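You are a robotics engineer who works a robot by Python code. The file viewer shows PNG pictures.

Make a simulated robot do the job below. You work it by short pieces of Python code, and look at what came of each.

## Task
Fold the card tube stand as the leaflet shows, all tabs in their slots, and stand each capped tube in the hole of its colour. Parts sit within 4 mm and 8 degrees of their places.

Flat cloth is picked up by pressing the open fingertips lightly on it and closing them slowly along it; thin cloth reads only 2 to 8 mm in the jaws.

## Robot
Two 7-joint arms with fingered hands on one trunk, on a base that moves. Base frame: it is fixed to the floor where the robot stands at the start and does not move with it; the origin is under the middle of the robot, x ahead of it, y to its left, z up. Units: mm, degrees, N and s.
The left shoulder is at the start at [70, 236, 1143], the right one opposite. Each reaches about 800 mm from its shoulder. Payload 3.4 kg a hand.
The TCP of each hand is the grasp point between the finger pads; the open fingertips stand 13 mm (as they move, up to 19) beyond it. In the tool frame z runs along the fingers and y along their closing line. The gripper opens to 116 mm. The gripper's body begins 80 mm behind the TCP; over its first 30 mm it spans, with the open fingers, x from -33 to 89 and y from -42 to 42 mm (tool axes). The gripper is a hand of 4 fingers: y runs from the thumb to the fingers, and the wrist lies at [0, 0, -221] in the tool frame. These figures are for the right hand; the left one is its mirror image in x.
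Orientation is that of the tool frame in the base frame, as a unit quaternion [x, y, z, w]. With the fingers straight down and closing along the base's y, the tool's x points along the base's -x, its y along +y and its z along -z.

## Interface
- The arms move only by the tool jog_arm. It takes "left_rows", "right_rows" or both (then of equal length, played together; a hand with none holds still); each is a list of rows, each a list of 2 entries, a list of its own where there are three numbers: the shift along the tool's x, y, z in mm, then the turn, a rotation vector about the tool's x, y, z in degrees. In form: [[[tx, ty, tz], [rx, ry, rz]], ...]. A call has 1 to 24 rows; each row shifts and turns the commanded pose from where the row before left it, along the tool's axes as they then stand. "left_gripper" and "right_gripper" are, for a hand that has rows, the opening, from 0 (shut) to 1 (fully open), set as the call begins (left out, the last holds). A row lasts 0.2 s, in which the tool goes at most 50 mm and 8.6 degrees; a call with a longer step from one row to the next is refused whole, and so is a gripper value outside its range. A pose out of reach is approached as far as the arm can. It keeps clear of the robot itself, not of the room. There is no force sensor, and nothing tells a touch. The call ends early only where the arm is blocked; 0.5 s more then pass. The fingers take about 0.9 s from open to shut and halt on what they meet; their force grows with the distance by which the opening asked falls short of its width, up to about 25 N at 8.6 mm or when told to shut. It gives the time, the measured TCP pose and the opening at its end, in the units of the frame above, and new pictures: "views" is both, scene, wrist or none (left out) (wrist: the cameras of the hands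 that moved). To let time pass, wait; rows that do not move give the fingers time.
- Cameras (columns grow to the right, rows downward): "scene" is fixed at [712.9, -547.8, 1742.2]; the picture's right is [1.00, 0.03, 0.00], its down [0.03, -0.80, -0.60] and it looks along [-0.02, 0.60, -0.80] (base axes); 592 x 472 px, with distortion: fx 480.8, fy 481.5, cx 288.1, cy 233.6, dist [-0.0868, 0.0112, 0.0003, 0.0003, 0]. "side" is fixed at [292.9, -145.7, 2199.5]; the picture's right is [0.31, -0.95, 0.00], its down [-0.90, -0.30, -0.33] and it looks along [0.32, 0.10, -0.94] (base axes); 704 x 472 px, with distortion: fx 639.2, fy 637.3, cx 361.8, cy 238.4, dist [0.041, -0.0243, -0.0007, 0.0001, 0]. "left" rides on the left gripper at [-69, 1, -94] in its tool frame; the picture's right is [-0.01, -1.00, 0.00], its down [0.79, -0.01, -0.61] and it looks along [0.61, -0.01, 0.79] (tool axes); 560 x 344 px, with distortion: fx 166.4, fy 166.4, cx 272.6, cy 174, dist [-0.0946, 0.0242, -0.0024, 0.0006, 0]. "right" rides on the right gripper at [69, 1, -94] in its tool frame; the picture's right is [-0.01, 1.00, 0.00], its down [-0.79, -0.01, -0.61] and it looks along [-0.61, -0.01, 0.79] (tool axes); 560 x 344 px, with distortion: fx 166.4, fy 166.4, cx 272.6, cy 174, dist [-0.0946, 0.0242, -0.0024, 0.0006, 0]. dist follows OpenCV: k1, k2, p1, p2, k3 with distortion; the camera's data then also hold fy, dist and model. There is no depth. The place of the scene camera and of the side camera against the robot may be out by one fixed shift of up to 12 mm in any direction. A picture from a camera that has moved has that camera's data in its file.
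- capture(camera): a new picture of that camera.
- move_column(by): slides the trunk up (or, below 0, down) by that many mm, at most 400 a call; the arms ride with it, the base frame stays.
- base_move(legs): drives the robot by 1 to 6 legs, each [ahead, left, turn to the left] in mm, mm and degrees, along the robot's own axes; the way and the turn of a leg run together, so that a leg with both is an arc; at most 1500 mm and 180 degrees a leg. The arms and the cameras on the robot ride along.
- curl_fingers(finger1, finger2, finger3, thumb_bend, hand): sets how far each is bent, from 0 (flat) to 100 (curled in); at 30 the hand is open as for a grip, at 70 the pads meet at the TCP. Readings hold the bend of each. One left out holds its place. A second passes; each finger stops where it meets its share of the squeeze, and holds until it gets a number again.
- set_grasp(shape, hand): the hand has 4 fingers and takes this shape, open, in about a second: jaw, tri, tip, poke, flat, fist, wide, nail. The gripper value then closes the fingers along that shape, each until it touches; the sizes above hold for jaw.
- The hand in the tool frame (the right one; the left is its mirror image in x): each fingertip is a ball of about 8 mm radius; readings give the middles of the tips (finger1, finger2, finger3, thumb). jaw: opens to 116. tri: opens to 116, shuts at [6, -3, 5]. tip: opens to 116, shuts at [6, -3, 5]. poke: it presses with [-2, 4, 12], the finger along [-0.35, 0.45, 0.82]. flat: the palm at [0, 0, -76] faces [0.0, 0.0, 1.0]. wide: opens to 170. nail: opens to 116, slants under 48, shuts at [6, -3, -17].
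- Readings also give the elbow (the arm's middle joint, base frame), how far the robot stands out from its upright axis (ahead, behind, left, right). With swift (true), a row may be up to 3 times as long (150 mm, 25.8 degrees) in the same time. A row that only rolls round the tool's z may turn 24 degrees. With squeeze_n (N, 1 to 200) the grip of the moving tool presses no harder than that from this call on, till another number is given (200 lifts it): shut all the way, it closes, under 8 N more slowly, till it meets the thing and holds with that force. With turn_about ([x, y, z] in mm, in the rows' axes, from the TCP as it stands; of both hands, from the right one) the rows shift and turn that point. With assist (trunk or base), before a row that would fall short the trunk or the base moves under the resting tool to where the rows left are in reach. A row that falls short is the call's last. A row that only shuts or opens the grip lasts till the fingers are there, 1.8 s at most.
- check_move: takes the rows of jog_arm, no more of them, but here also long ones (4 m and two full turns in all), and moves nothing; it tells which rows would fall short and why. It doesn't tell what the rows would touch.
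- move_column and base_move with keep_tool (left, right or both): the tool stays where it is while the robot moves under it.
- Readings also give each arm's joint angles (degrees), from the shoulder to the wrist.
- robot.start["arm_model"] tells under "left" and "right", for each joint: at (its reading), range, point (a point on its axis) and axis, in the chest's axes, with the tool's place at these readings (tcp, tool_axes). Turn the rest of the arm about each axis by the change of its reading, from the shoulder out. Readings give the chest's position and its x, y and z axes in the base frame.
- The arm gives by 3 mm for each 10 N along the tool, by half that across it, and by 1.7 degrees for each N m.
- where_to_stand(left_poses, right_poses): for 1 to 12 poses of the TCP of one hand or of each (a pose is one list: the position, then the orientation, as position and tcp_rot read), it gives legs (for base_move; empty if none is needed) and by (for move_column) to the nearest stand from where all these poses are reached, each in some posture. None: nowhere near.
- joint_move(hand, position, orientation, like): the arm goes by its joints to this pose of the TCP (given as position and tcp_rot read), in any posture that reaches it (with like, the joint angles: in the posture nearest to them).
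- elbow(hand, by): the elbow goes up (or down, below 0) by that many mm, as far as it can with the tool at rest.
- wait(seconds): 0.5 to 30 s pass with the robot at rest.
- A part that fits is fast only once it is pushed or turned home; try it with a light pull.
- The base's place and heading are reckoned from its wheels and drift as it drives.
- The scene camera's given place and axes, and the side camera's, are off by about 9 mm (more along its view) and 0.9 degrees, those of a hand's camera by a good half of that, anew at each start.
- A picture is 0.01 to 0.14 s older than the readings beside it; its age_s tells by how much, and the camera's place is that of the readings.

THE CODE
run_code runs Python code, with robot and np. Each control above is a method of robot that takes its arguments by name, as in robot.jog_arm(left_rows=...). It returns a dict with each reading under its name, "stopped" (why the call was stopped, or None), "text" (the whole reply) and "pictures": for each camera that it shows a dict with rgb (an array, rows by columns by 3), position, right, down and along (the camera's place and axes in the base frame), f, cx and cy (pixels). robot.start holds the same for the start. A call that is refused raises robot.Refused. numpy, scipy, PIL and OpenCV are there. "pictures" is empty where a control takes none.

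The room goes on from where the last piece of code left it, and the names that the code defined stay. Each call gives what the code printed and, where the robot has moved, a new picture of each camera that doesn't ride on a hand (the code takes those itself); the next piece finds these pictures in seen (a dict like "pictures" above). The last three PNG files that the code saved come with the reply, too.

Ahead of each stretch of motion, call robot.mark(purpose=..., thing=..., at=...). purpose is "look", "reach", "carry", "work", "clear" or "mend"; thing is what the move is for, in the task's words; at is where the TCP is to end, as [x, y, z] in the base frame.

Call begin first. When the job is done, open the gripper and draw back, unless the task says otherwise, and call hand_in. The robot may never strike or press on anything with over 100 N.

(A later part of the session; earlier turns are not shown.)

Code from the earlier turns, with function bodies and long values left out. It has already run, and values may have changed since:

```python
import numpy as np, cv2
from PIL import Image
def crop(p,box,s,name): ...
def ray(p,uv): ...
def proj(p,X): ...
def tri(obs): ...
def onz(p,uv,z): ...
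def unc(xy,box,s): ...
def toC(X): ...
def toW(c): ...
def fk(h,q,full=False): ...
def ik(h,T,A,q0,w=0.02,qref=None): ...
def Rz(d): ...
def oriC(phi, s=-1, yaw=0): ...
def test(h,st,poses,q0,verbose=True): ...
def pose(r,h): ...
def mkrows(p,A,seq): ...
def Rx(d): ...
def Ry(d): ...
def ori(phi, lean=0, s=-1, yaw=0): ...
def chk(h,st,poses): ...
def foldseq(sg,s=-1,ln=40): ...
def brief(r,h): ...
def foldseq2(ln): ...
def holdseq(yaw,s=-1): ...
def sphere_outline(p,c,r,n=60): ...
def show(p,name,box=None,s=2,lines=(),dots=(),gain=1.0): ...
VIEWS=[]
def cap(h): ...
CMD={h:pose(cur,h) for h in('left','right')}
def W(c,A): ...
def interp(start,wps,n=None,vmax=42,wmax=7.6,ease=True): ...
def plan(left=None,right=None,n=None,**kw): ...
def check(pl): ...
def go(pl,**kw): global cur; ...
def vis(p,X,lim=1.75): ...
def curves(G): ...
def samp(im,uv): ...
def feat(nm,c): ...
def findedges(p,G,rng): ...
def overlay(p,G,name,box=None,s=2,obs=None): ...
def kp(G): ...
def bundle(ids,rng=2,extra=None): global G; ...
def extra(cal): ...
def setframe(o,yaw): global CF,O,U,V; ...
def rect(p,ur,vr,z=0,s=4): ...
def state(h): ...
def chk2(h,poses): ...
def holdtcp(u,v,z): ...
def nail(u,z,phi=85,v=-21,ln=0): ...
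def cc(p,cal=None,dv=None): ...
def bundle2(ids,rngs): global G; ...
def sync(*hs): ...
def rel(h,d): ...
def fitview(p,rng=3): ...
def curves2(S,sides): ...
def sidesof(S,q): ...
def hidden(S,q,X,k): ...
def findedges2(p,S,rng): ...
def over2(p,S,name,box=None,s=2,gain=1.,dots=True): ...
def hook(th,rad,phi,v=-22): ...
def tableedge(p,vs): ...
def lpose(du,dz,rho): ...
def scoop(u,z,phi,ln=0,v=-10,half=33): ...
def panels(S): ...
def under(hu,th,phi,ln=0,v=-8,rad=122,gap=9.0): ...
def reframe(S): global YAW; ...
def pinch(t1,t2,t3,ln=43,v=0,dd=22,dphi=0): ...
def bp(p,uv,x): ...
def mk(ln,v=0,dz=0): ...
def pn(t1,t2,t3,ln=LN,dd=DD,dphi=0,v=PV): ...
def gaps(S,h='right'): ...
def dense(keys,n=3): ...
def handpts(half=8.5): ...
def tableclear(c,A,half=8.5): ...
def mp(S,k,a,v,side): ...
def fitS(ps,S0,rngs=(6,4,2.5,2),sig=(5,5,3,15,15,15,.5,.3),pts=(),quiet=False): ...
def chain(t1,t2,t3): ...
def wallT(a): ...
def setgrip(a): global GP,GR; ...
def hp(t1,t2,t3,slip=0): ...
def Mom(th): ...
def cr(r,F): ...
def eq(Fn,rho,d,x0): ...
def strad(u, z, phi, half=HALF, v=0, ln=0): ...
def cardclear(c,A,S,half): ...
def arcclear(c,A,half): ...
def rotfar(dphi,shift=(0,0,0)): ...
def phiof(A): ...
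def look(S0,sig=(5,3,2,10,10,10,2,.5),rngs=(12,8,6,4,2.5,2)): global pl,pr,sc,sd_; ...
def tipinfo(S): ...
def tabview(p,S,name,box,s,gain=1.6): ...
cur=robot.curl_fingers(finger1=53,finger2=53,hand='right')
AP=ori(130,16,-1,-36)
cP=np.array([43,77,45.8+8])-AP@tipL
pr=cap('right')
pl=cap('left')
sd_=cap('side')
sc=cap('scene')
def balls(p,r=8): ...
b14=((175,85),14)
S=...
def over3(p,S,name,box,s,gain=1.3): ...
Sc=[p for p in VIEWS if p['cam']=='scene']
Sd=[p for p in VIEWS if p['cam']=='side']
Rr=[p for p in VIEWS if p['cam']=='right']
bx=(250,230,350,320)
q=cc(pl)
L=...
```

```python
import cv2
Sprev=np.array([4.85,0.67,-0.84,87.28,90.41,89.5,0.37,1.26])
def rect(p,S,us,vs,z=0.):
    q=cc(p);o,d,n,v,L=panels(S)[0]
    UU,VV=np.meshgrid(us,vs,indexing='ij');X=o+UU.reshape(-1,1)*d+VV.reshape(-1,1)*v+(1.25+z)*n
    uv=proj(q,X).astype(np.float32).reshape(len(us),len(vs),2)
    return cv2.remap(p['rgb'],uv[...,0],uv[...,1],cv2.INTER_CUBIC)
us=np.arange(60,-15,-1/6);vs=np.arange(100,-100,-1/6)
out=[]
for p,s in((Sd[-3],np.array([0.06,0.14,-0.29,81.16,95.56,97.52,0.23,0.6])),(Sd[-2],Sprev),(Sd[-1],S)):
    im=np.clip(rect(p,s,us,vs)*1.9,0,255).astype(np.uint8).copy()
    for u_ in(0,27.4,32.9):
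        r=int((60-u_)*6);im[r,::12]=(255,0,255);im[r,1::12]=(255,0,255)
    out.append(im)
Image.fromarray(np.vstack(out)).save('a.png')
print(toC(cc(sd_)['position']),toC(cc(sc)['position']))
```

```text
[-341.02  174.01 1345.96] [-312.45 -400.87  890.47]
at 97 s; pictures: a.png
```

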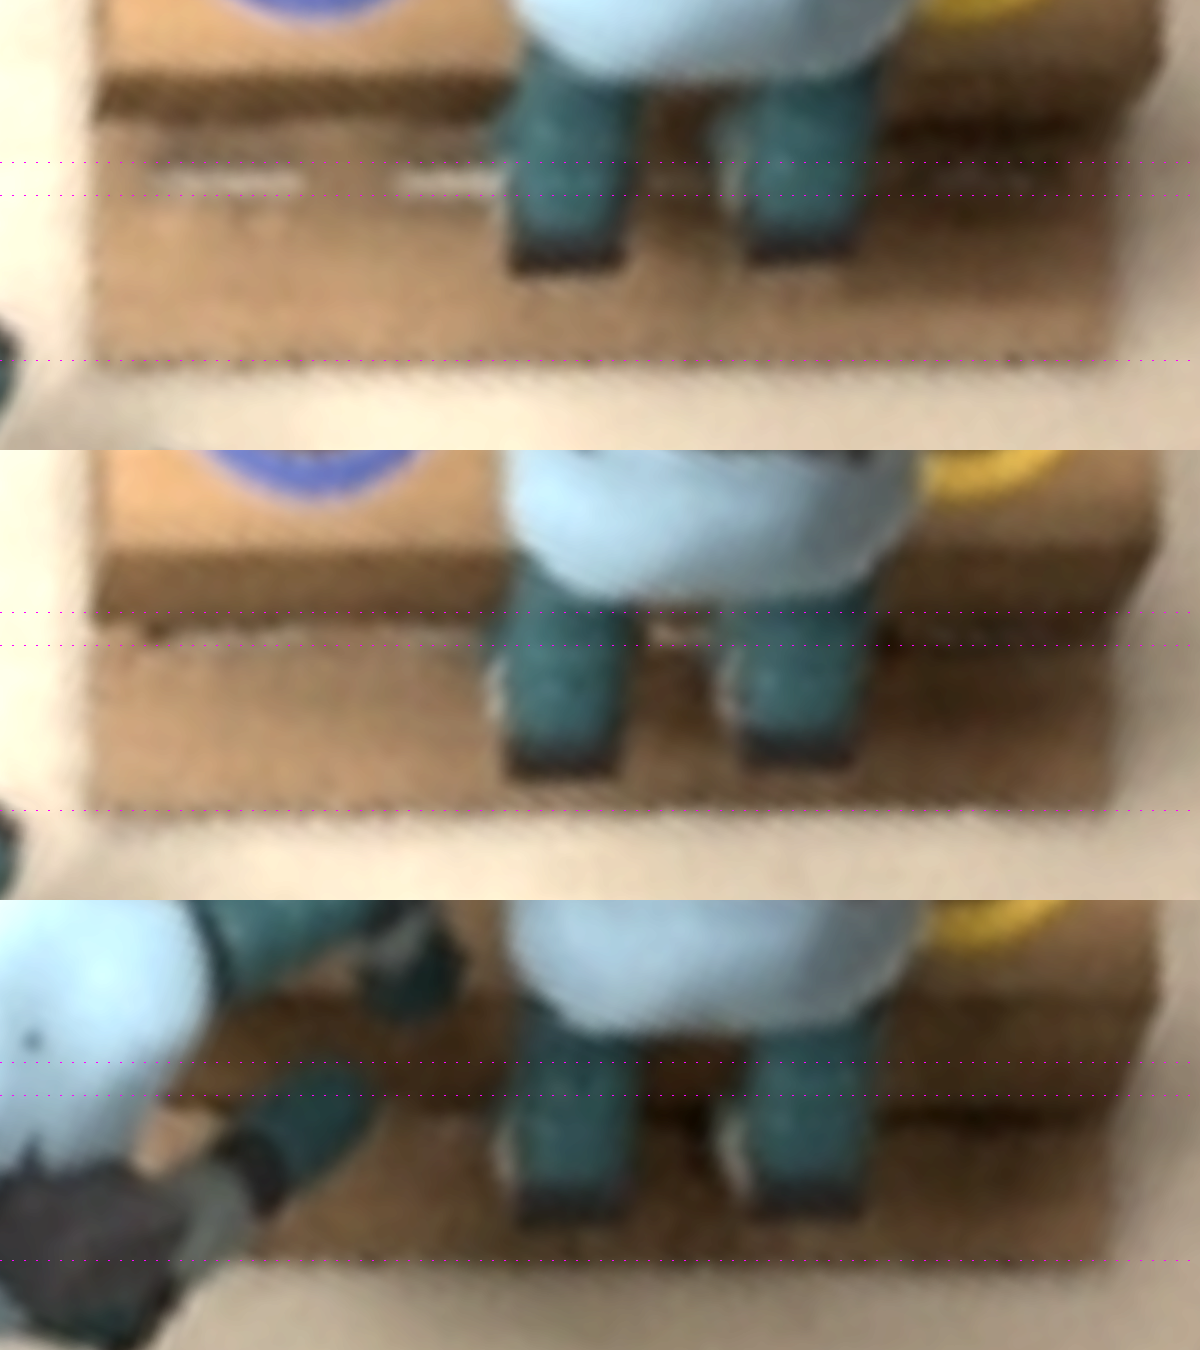

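```python
robot.mark(purpose="mend",thing="left finger off the stand's corner before pressing",at=list(toW(cP+[0,0,13])))
go(plan(left=[W(cP+[-1,0,13],AP)],n=2),left_gripper=0.0)
state('right')
pr=cap('right');pl=cap('left');sd_=cap('side');sc=cap('scene')
S=fitS([pr,pl,sd_,sc],S,rngs=(6,4,2.5,2),sig=(5,3,2,10,10,10,1,.5))
gaps(S);gaps(S,'left');tipinfo(S)
def slotview(p,S,name,box,s,gain=1.8):
    q=cc(p);L=[proj(q,[mp(S,0,a,v0+b,1) for a,b in((27.3,-13),(27.3,13),(32.7,13),(32.7,-13),(27.3,-13))]) for v0 in(63.5,21.5,-21.5,-63.5)]
    return show(p,name,box,s,L,gain=gain)
slotview(pl,S,'a.png',(175,85,295,175),10)
over3(pr,S,'b.png',(200,120,380,290),6)
```

```text
left tcpC [31.85 62.16 78.61] meas-cmd(C) [-0.63 -0.2   0.45] rot(tool) [-0.34  0.28 -0.02] open 0.8 q [   1.   18.  -32.  122. -139.   77.  -16.]
   tipsC [[37.4, 79.3, 64.8], [15.8, 49.7, 75.6], [23.4, 44.7, 83.3], [44.7, 74.3, 71.9]] bend [68.0, 71.0, 71.0, 73.0]
right tcpC [59.48 -3.5  17.71] meas-cmd(C) [ 0.1  -1.35 -0.85] rot(tool) [ 0.09  0.07 -0.02] open 57.2 q [  56.   35.  -87.  111. -127.   85.   92.]
   tipsC [[30.7, -23.6, 11.4], [28.1, 14.4, 12.4], [105.0, 16.6, 16.5], [103.9, -18.6, 16.9]] bend [56.0, 54.0, 44.0, 46.0]
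S [ 3.36  1.2  -1.51 85.58 91.57 84.03  0.43  1.23] sd [ 0.27  0.2   0.1   0.37  0.32 10.    0.2   0.35] rms 0.48 [145, 118, 37, 85]
   right true-reading (C) [-0.69 -0.47 -0.3 ]
   left true-reading (C) [0.15 0.71 0.24]
   hinges/tip (C) [[93.3, -1.2, 0.7], [96.2, -1.3, 42.6], [36.3, 0.3, 45.1], [30.5, 0.5, 5.5]]
['panel3 along 34.1 normal -0.0', 'panel3 along 33.5 normal -3.8', 'panel1 along 16.6 normal -10.1', 'panel1 along 16.9 normal -9.9']
['panel2 along 61.9 normal -19.6', 'panel2 along 83.1 normal -29.6', 'panel2 along 75.6 normal -37.6', 'panel2 along 54.7 normal -27.1']
tab tip on base: u 26.8, above base top 1.6
at 98 s; pictures: scene, side, a.png, b.png
```

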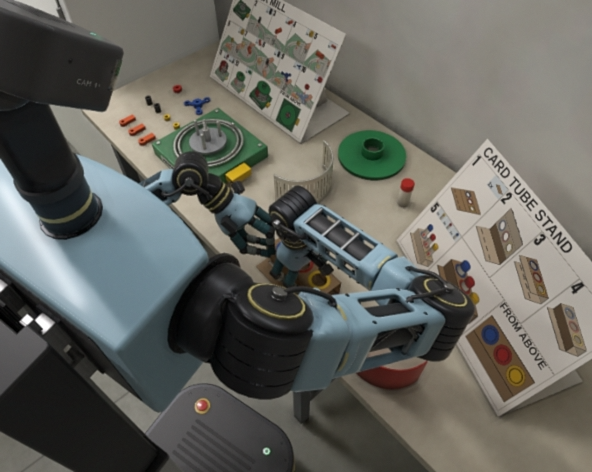

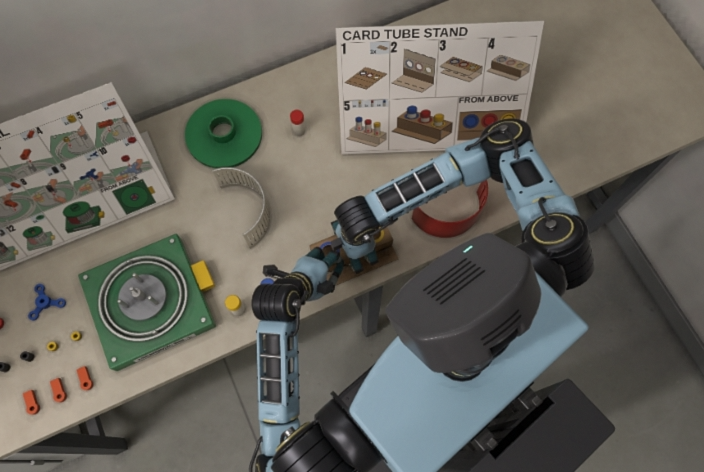

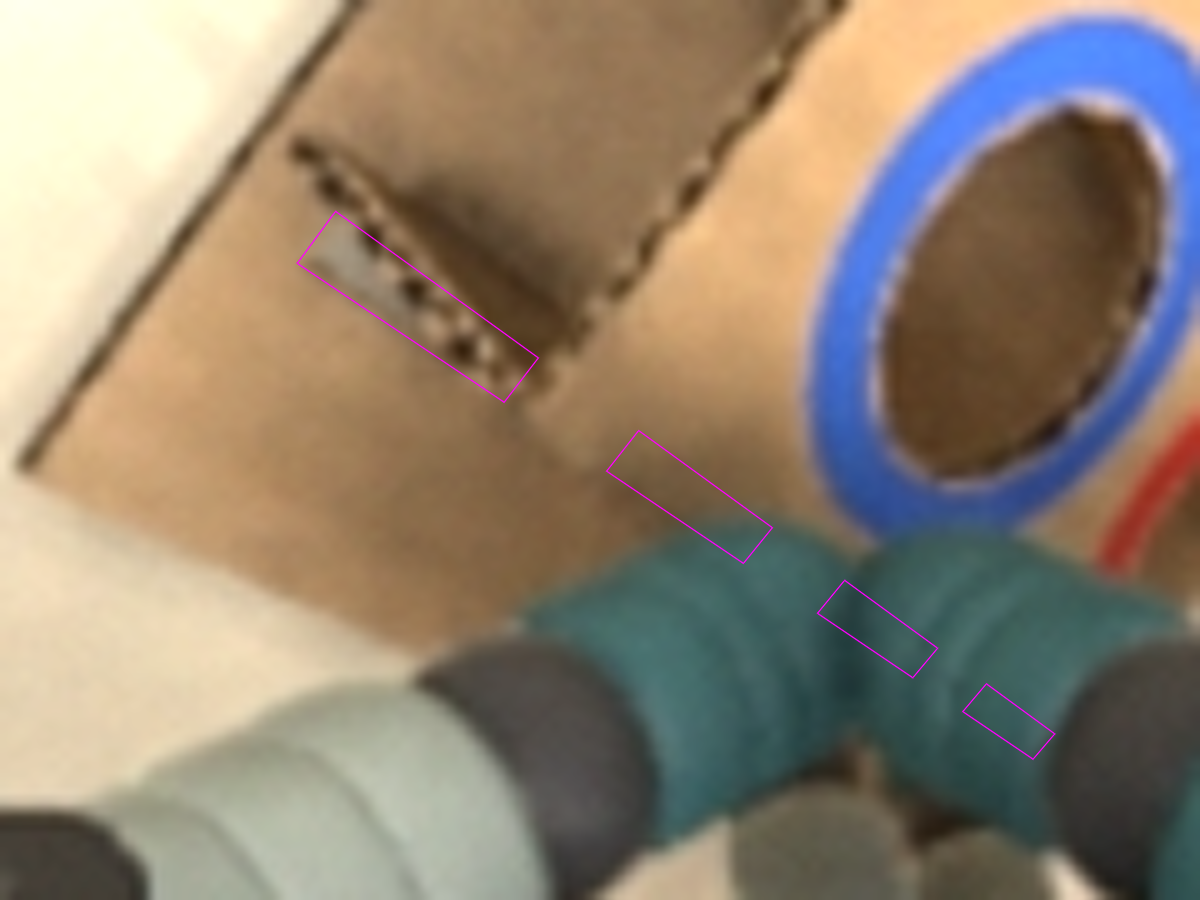

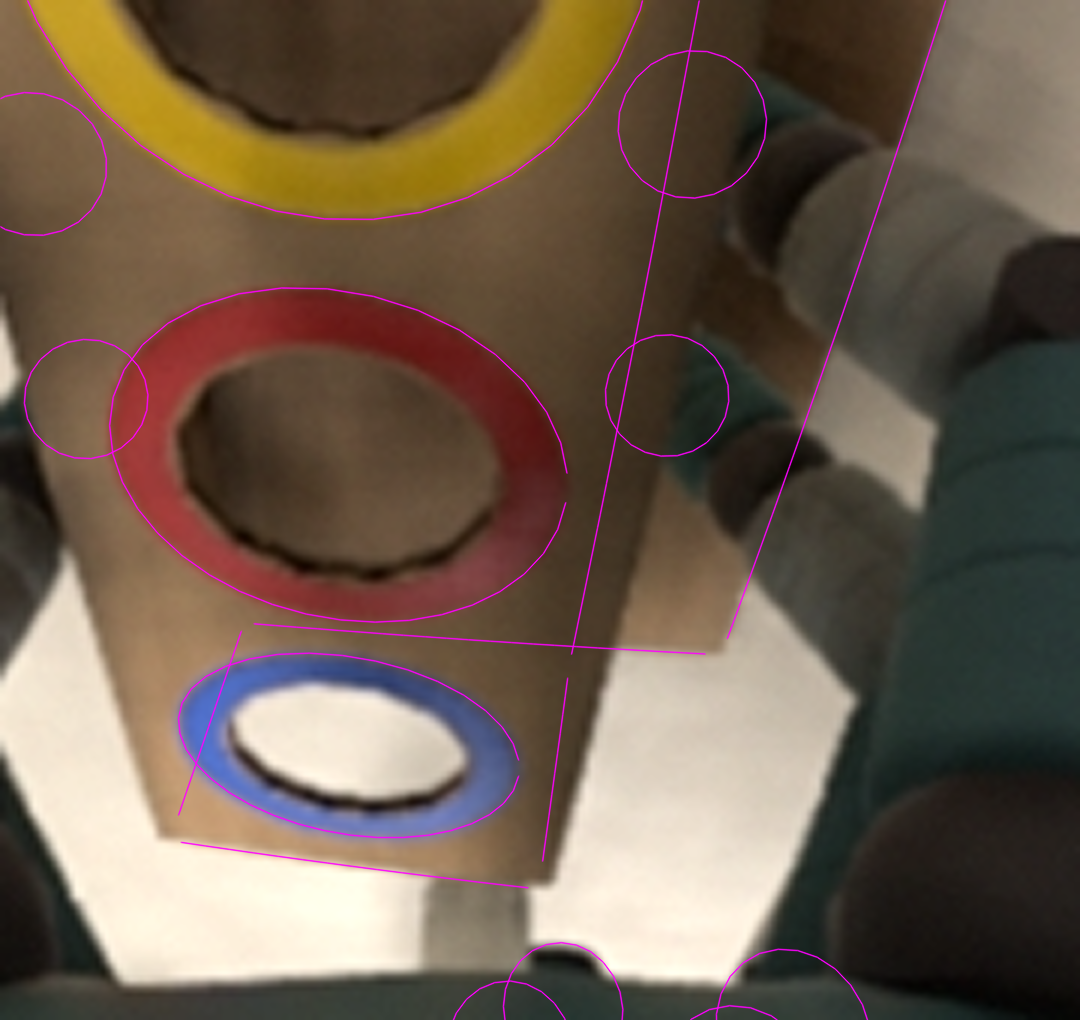

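```python
b10=((175,85),10)
S=fitS([pr,pl,sd_,sc],[3.36,1.2,-1.5,85.6,91.6,97,.4,1.2],rngs=(4,2.5,2),sig=(5,3,2,10,10,10,1,.5),pts=[(pl,(3,40,85,0),unc((293,142),*b10),.3),(pl,(0,0,85,0),unc((20,470),*b10),.3)])
gaps(S);tipinfo(S)
print(cur['right_fingertips'],cur['left_fingertips'])
import numpy as np
for p in (Rr[-2],Rr[-1],pr): print(p['id'])
Image.fromarray(np.hstack([show(p,None,(100,110,430,290),2,gain=1.5) for p in (Rr[-2],pr)])).save('a.png')
```

```text
S [ 3.4   1.2  -1.52 85.72 91.56 95.81  0.38  1.38] sd [0.26 0.2  0.1  0.35 0.31 0.43 0.19 0.34] rms 0.48 [145, 118, 37, 86]
   pt err [[0.1, 0.1], [-0.0, 0.1]]
   right true-reading (C) [-0.74 -0.47 -0.26]
   left true-reading (C) [0.13 0.71 0.25]
   hinges/tip (C) [[93.4, -1.2, 0.7], [96.2, -1.3, 42.6], [36.3, 0.3, 45.1], [38.7, 0.3, 5.2]]
['panel3 along 33.4 normal -7.0', 'panel3 along 32.1 normal -10.6', 'panel1 along 16.5 normal -10.1', 'panel1 along 16.9 normal -9.9']
tab tip on base: u 35.5, above base top 1.0
[[19.4, 29.6, 4.4], [-18.6, 31.3, 2.9], [-19.1, -45.8, 4.3], [16.1, -43.9, 4.1]] [[-18.4, 13.2, 2.0], [19.1, 6.3, 4.2], [18.7, -5.7, 4.0], [-18.7, 1.8, 2.1]]
106
110
114
at 98 s; pictures: a.png
```

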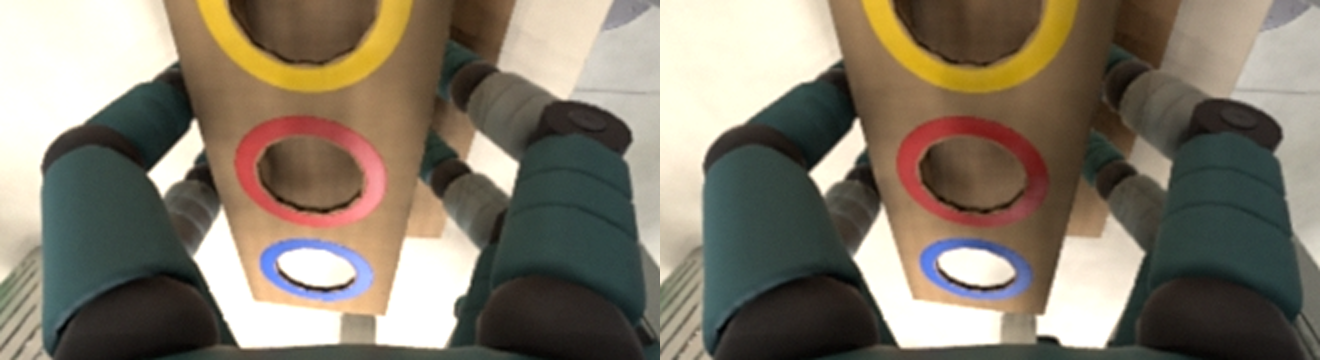

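```python
robot.mark(purpose="work",thing="card tube stand: tabs into their slots",at=list(CMD['right'][0]))
cur=robot.curl_fingers(finger1=53,hand='right')
state('right');print(cur['right_fingertips'])
pr=cap('right');pl=cap('left');sd_=cap('side');sc=cap('scene')
S0=S.copy();S0[5]=90
S=fitS([pr,pl,sd_,sc],S0,rngs=(6,4,2.5,2),sig=(5,3,2,10,10,10,1,.5))
gaps(S);tipinfo(S)
slotview(pl,S,'a.png',(175,85,295,175),10)
```

```text
right tcpC [59.49 -3.65 17.61] meas-cmd(C) [ 0.11 -1.49 -0.95] rot(tool) [ 0.09  0.07 -0.02] open 60.5 q [  56.   35.  -87.  111. -127.   85.   92.]
   tipsC [[30.2, -23.3, 11.0], [28.4, 13.9, 11.9], [107.0, 16.3, 18.3], [104.8, -19.4, 16.6]] bend [55.0, 55.0, 43.0, 45.0]
[[18.9, 30.1, 4.6], [-18.3, 31.0, 3.4], [-18.9, -47.9, 2.6], [16.7, -44.8, 4.3]]
S [ 5.09  0.09 -0.76 86.6  90.84 85.55  0.4   1.34] sd [0.28 0.2  0.1  0.37 0.31 0.6  0.21 0.35] rms 0.50 [147, 124, 36, 84]
   right true-reading (C) [-0.7  -0.56 -0.18]
   left true-reading (C) [0.11 0.82 0.32]
   hinges/tip (C) [[95.1, -1.1, 0.7], [97.3, -1.1, 42.7], [37.3, -0.3, 44.9], [32.7, -0.3, 5.2]]
['panel3 along 34.5 normal -2.9', 'panel3 along 33.9 normal -5.2', 'panel1 along 18.2 normal -10.8', 'panel1 along 16.4 normal -9.1']
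tab tip on base: u 27.4, above base top 1.2
at 100 s; pictures: scene, side, a.png
```

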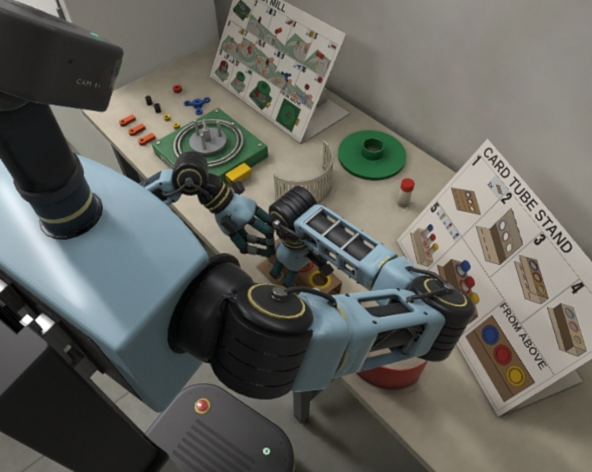

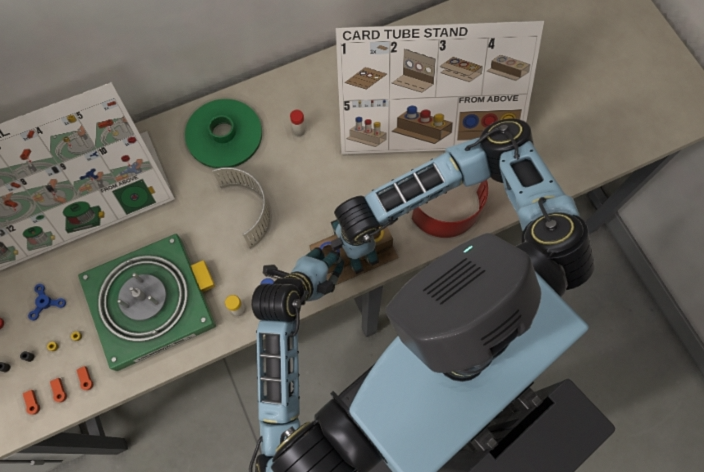

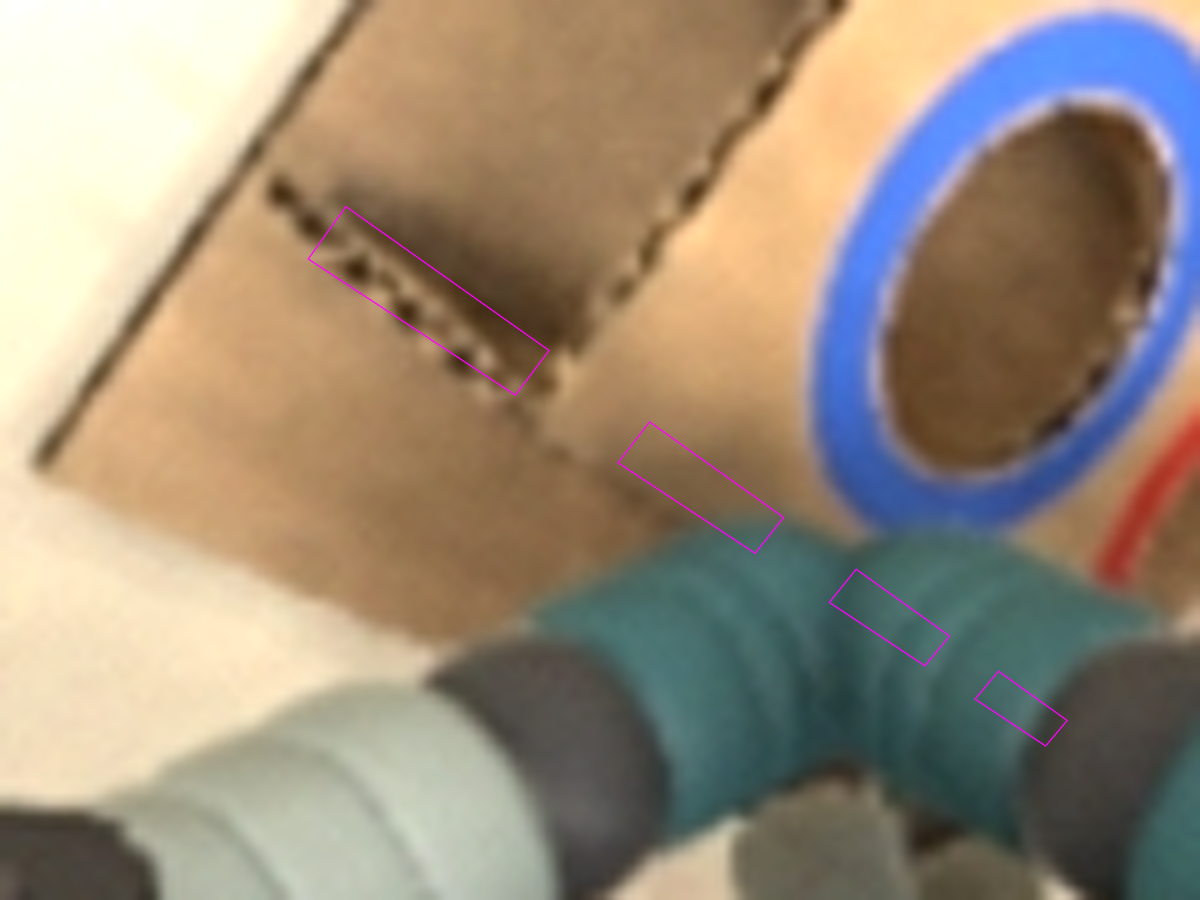

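```python
S=fitS([pr,pl,sd_,sc],[5.1,.1,-.76,86.6,90.8,90,.4,1.3],rngs=(2.5,2),sig=(5,3,2,10,10,10,1,.5),pts=[(pl,(3,40,85,0),unc((271,183),*b10),.2),(pl,(0,0,85,0),unc((38,466),*b10),.3)])
gaps(S);tipinfo(S)
t,A=pose(cur,'left');print(cur['left_fingertips'],[toC(t+A@np.array(f)).round(1) for f in cur['left_fingertips']])
over3(pl,S,'a.png',(160,30,340,220),6)
```

```text
S [ 5.22  0.12 -0.77 86.77 90.73 90.36  0.38  1.38] sd [0.26 0.2  0.1  0.34 0.3  0.36 0.2  0.34] rms 0.51 [147, 123, 36, 85]
   pt err [[0.0, 0.0], [-0.2, 0.1]]
   right true-reading (C) [-0.68 -0.44 -0.21]
   left true-reading (C) [0.07 0.88 0.36]
   hinges/tip (C) [[95.2, -1.1, 0.7], [97.3, -1.1, 42.7], [37.3, -0.3, 44.9], [36.1, -0.3, 4.9]]
['panel3 along 34.1 normal -5.8', 'panel3 along 33.3 normal -8.1', 'panel1 along 18.1 normal -10.7', 'panel1 along 16.4 normal -9.1']
tab tip on base: u 30.8, above base top 0.8
[[-18.9, 12.0, 2.2], [18.2, 4.8, 4.1], [18.9, -4.8, 4.5], [-18.7, 2.0, 0.4]] [array([38.6, 78.9, 65.2]), array([17.4, 49.7, 76.3]), array([23. , 44.6, 82.3]), array([44.1, 75.3, 72.9])]
at 100 s; pictures: a.png
```

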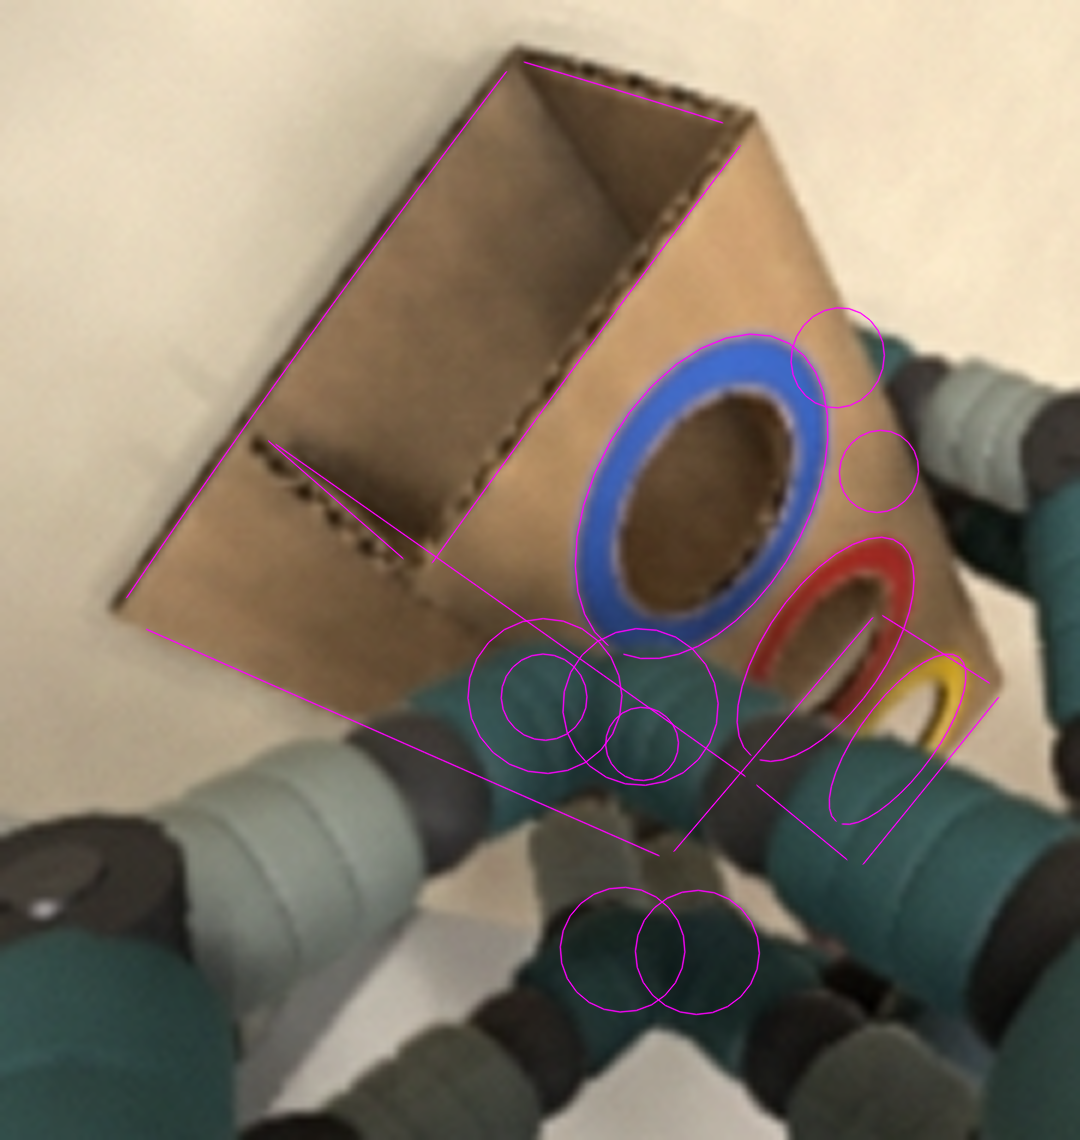

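```python
robot.mark(purpose="work",thing="card tube stand: press the tabs home in their slots",at=list(rel('left',(7,-2,-17))[0]))
go({'left':[rel('left',d) for d in((5,-1.5,-3),(7,-2,-8),(7,-2,-12),(7,-2,-15),(7,-2,-17))]})
state('right')
pr=cap('right');pl=cap('left');sd_=cap('side');sc=cap('scene')
S0=S.copy();S0[4]=93
S=fitS([pr,pl,sd_,sc],S0,rngs=(6,4,2.5,2),sig=(5,3,2,10,10,10,1,.5))
gaps(S);gaps(S,'left');tipinfo(S)
slotview(pl,S,'a.png',(175,85,295,175),10)
over3(pl,S,'b.png',(160,20,340,210),6)
```

```text
left tcpC [37.7  60.68 64.51] meas-cmd(C) [-1.78  0.32  3.35] rot(tool) [-0.29  0.16 -0.06] open 0.1 q [   2.   17.  -32.  118. -139.   74.  -18.]
   tipsC [[44.4, 77.5, 51.2], [23.2, 48.2, 62.3], [28.8, 43.2, 68.3], [49.8, 73.9, 58.9]] bend [68.0, 72.0, 72.0, 72.0]
right tcpC [59.41 -3.58 17.91] meas-cmd(C) [ 0.04 -1.43 -0.65] rot(tool) [0.13 0.18 0.23] open 64.0 q [  56.   35.  -87.  111. -127.   85.   92.]
   tipsC [[24.0, -23.4, 9.8], [25.6, 14.5, 12.2], [102.1, 16.0, 14.7], [103.5, -20.5, 16.9]] bend [51.0, 52.0, 46.0, 46.0]
S [ 2.29 -0.27 -0.5  87.64 90.66 99.17  0.17  1.35] sd [0.3  0.21 0.1  0.4  0.34 1.92 0.21 0.35] rms 0.49 [141, 88, 39, 80]
   right true-reading (C) [-0.6  -0.57  0.27]
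   left true-reading (C) [ 0.03 -0.35 -0.08]
   hinges/tip (C) [[92.3, -1.0, 0.4], [93.9, -1.1, 42.3], [33.9, -0.5, 43.9], [39.2, -0.6, 4.3]]
['panel0 along 21.9 normal 9.6', 'panel0 along 23.2 normal 12.0', 'panel1 along 14.7 normal -9.1', 'panel1 along 17.0 normal -10.8']
['panel2 along 50.4 normal -7.5', 'panel2 along 71.6 normal -18.1', 'panel2 along 66.1 normal -24.2', 'panel2 along 45.1 normal -15.4']
tab tip on base: u 37.3, above base top 0.4
at 101 s; pictures: scene, side, a.png, b.png
```

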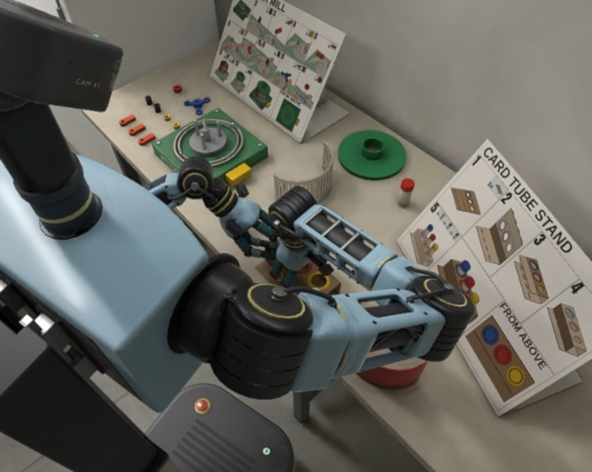

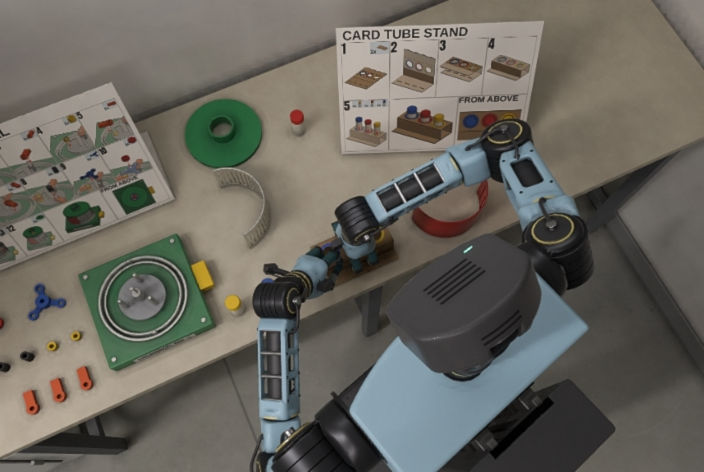

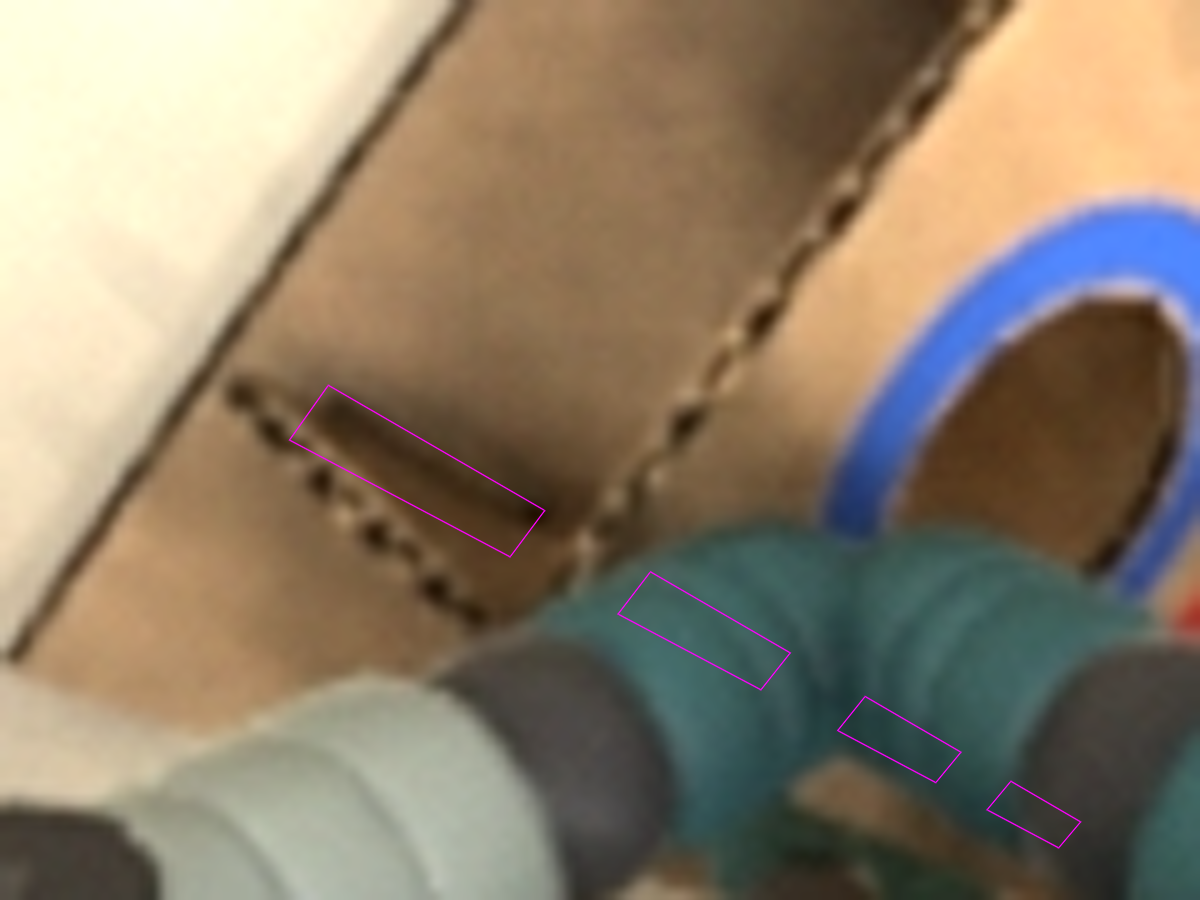

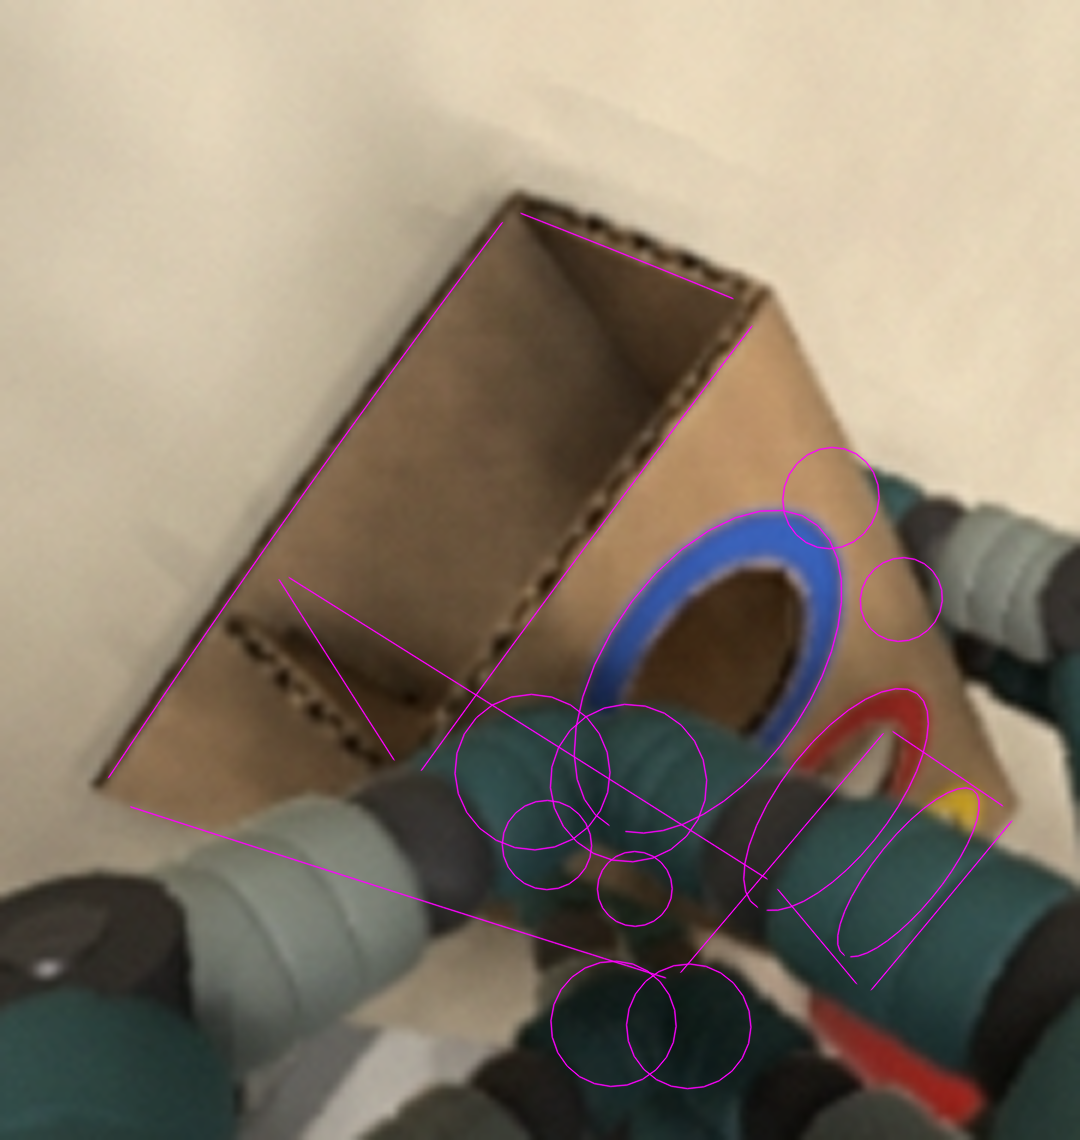

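```python
S=fitS([pr,pl,sd_,sc],[2.3,-.3,-.5,87.6,90.7,88,.2,1.3],rngs=(2.5,2),sig=(5,3,2,10,10,10,1,.5),pts=[(pl,(3,40,85,0),unc((229,386),*b10),.2),(pl,(0,0,85,0),unc((10,658),*b10),.3)])
gaps(S);tipinfo(S)
show(pl,'a.png',(190,112,240,152),22,gain=2.3)
out=[]
for p,s in((Sd[-2],Sprev),(sd_,S)):
    im=np.clip(rect(p,s,us,vs)*2.2,0,255).astype(np.uint8).copy()
    for u_ in(0,27.4,32.9):
        r=int((60-u_)*6);im[r,::12]=(255,0,255);im[r,1::12]=(255,0,255)
    out.append(im)
Image.fromarray(np.vstack(out)).save('b.png')
print(toC(cc(pl)['position']))
```

```text
S [ 2.56 -0.17 -0.55 88.01 90.46 87.77  0.1   1.41] sd [0.28 0.21 0.1  0.36 0.32 0.38 0.2  0.34] rms 0.52 [141, 89, 39, 79]
   pt err [[0.0, 0.0], [-0.2, 0.4]]
   right true-reading (C) [-0.67 -0.51  0.12]
   left true-reading (C) [-0.08 -0.3  -0.1 ]
   hinges/tip (C) [[92.6, -1.0, 0.3], [93.9, -1.0, 42.3], [34.0, -0.5, 43.8], [31.4, -0.4, 3.9]]
['panel3 along 34.6 normal -7.6', 'panel3 along 32.1 normal -6.5', 'panel1 along 14.7 normal -8.9', 'panel1 along 17.0 normal -10.6']
tab tip on base: u 28.7, above base top -0.1
[ 58.48 158.49 117.38]
at 101 s; pictures: a.png, b.png
```

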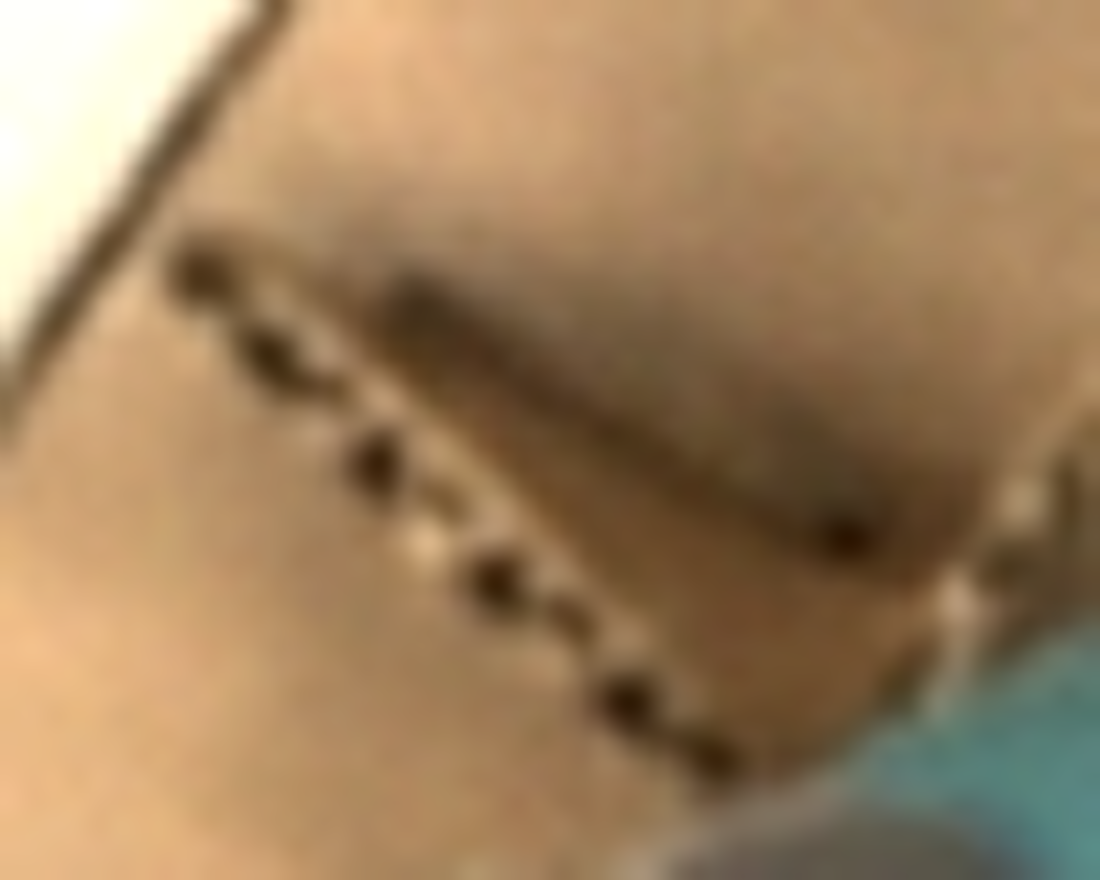

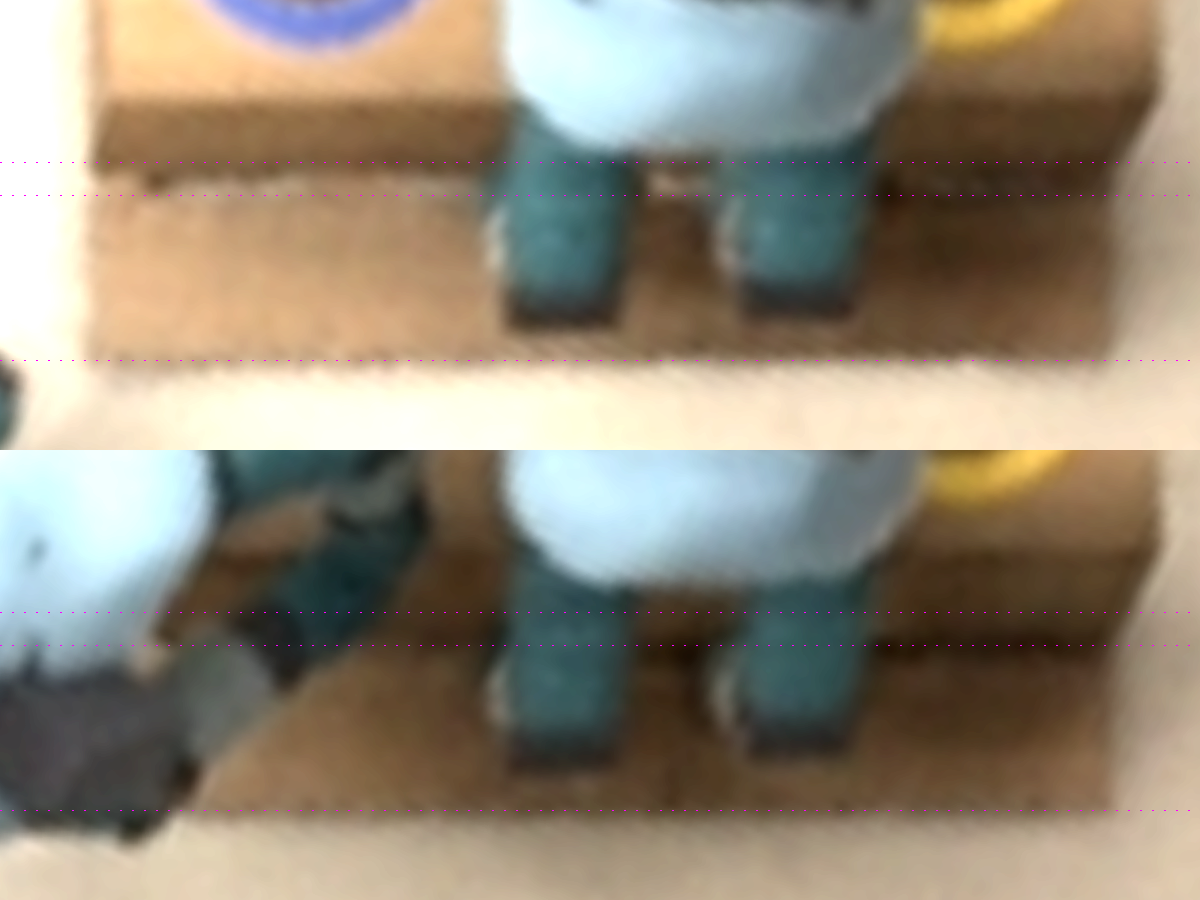

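```python
robot.mark(purpose="work",thing="card tube stand: press the tabs home in their slots",at=list(rel('left',(1.5,0,-3))[0]))
go({'left':[rel('left',d) for d in((.8,0,-1.5),(1.5,0,-3))]})
state('right')
pr=cap('right');pl=cap('left');sd_=cap('side');sc=cap('scene')
S=fitS([pr,pl,sd_,sc],S,rngs=(3,2.5,2),sig=(5,3,2,10,10,1,1,.5))
gaps(S);gaps(S,'left');tipinfo(S)
slotview(pl,S,'a.png',(175,85,295,175),10)
show(pl,'b.png',(190,112,240,152),22,gain=2.3)
```

```text
left tcpC [38.93 60.42 61.61] meas-cmd(C) [-2.06  0.06  3.45] rot(tool) [-0.38  0.14  0.11] open 0.1 q [   2.   17.  -33.  118. -139.   74.  -18.]
   tipsC [[46.2, 77.3, 49.8], [24.4, 48.0, 59.4], [30.0, 42.9, 65.3], [51.1, 73.6, 56.1]] bend [69.0, 72.0, 72.0, 72.0]
right tcpC [58.62 -4.35 17.81] meas-cmd(C) [-0.76 -2.19 -0.75] rot(tool) [0.24 0.14 0.23] open 64.0 q [  55.   35.  -87.  111. -127.   85.   92.]
   tipsC [[24.0, -23.6, 9.7], [24.8, 13.7, 12.1], [101.3, 15.3, 14.7], [102.7, -21.3, 16.9]] bend [51.0, 52.0, 46.0, 46.0]
S [ 2.68 -0.13 -0.61 89.58 90.54 87.77 -0.11  1.54] sd [0.29 0.21 0.1  0.38 0.33 1.   0.2  0.35] rms 0.52 [142, 86, 37, 76]
   right true-reading (C) [0.29 0.25 0.81]
   left true-reading (C) [ 0.62 -0.87  0.05]
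   hinges/tip (C) [[92.7, -1.1, 0.1], [93.1, -1.1, 42.1], [33.1, -0.5, 42.1], [31.5, -0.4, 2.1]]
['panel3 along 32.8 normal -7.6', 'panel3 along 30.3 normal -7.2', 'panel1 along 14.7 normal -8.3', 'panel1 along 16.9 normal -10.1']
['panel2 along 47.7 normal -7.7', 'panel2 along 69.2 normal -17.3', 'panel2 along 63.5 normal -23.2', 'panel2 along 42.7 normal -14.0']
tab tip on base: u 28.7, above base top -1.9
at 102 s; pictures: scene, side, a.png, b.png
```

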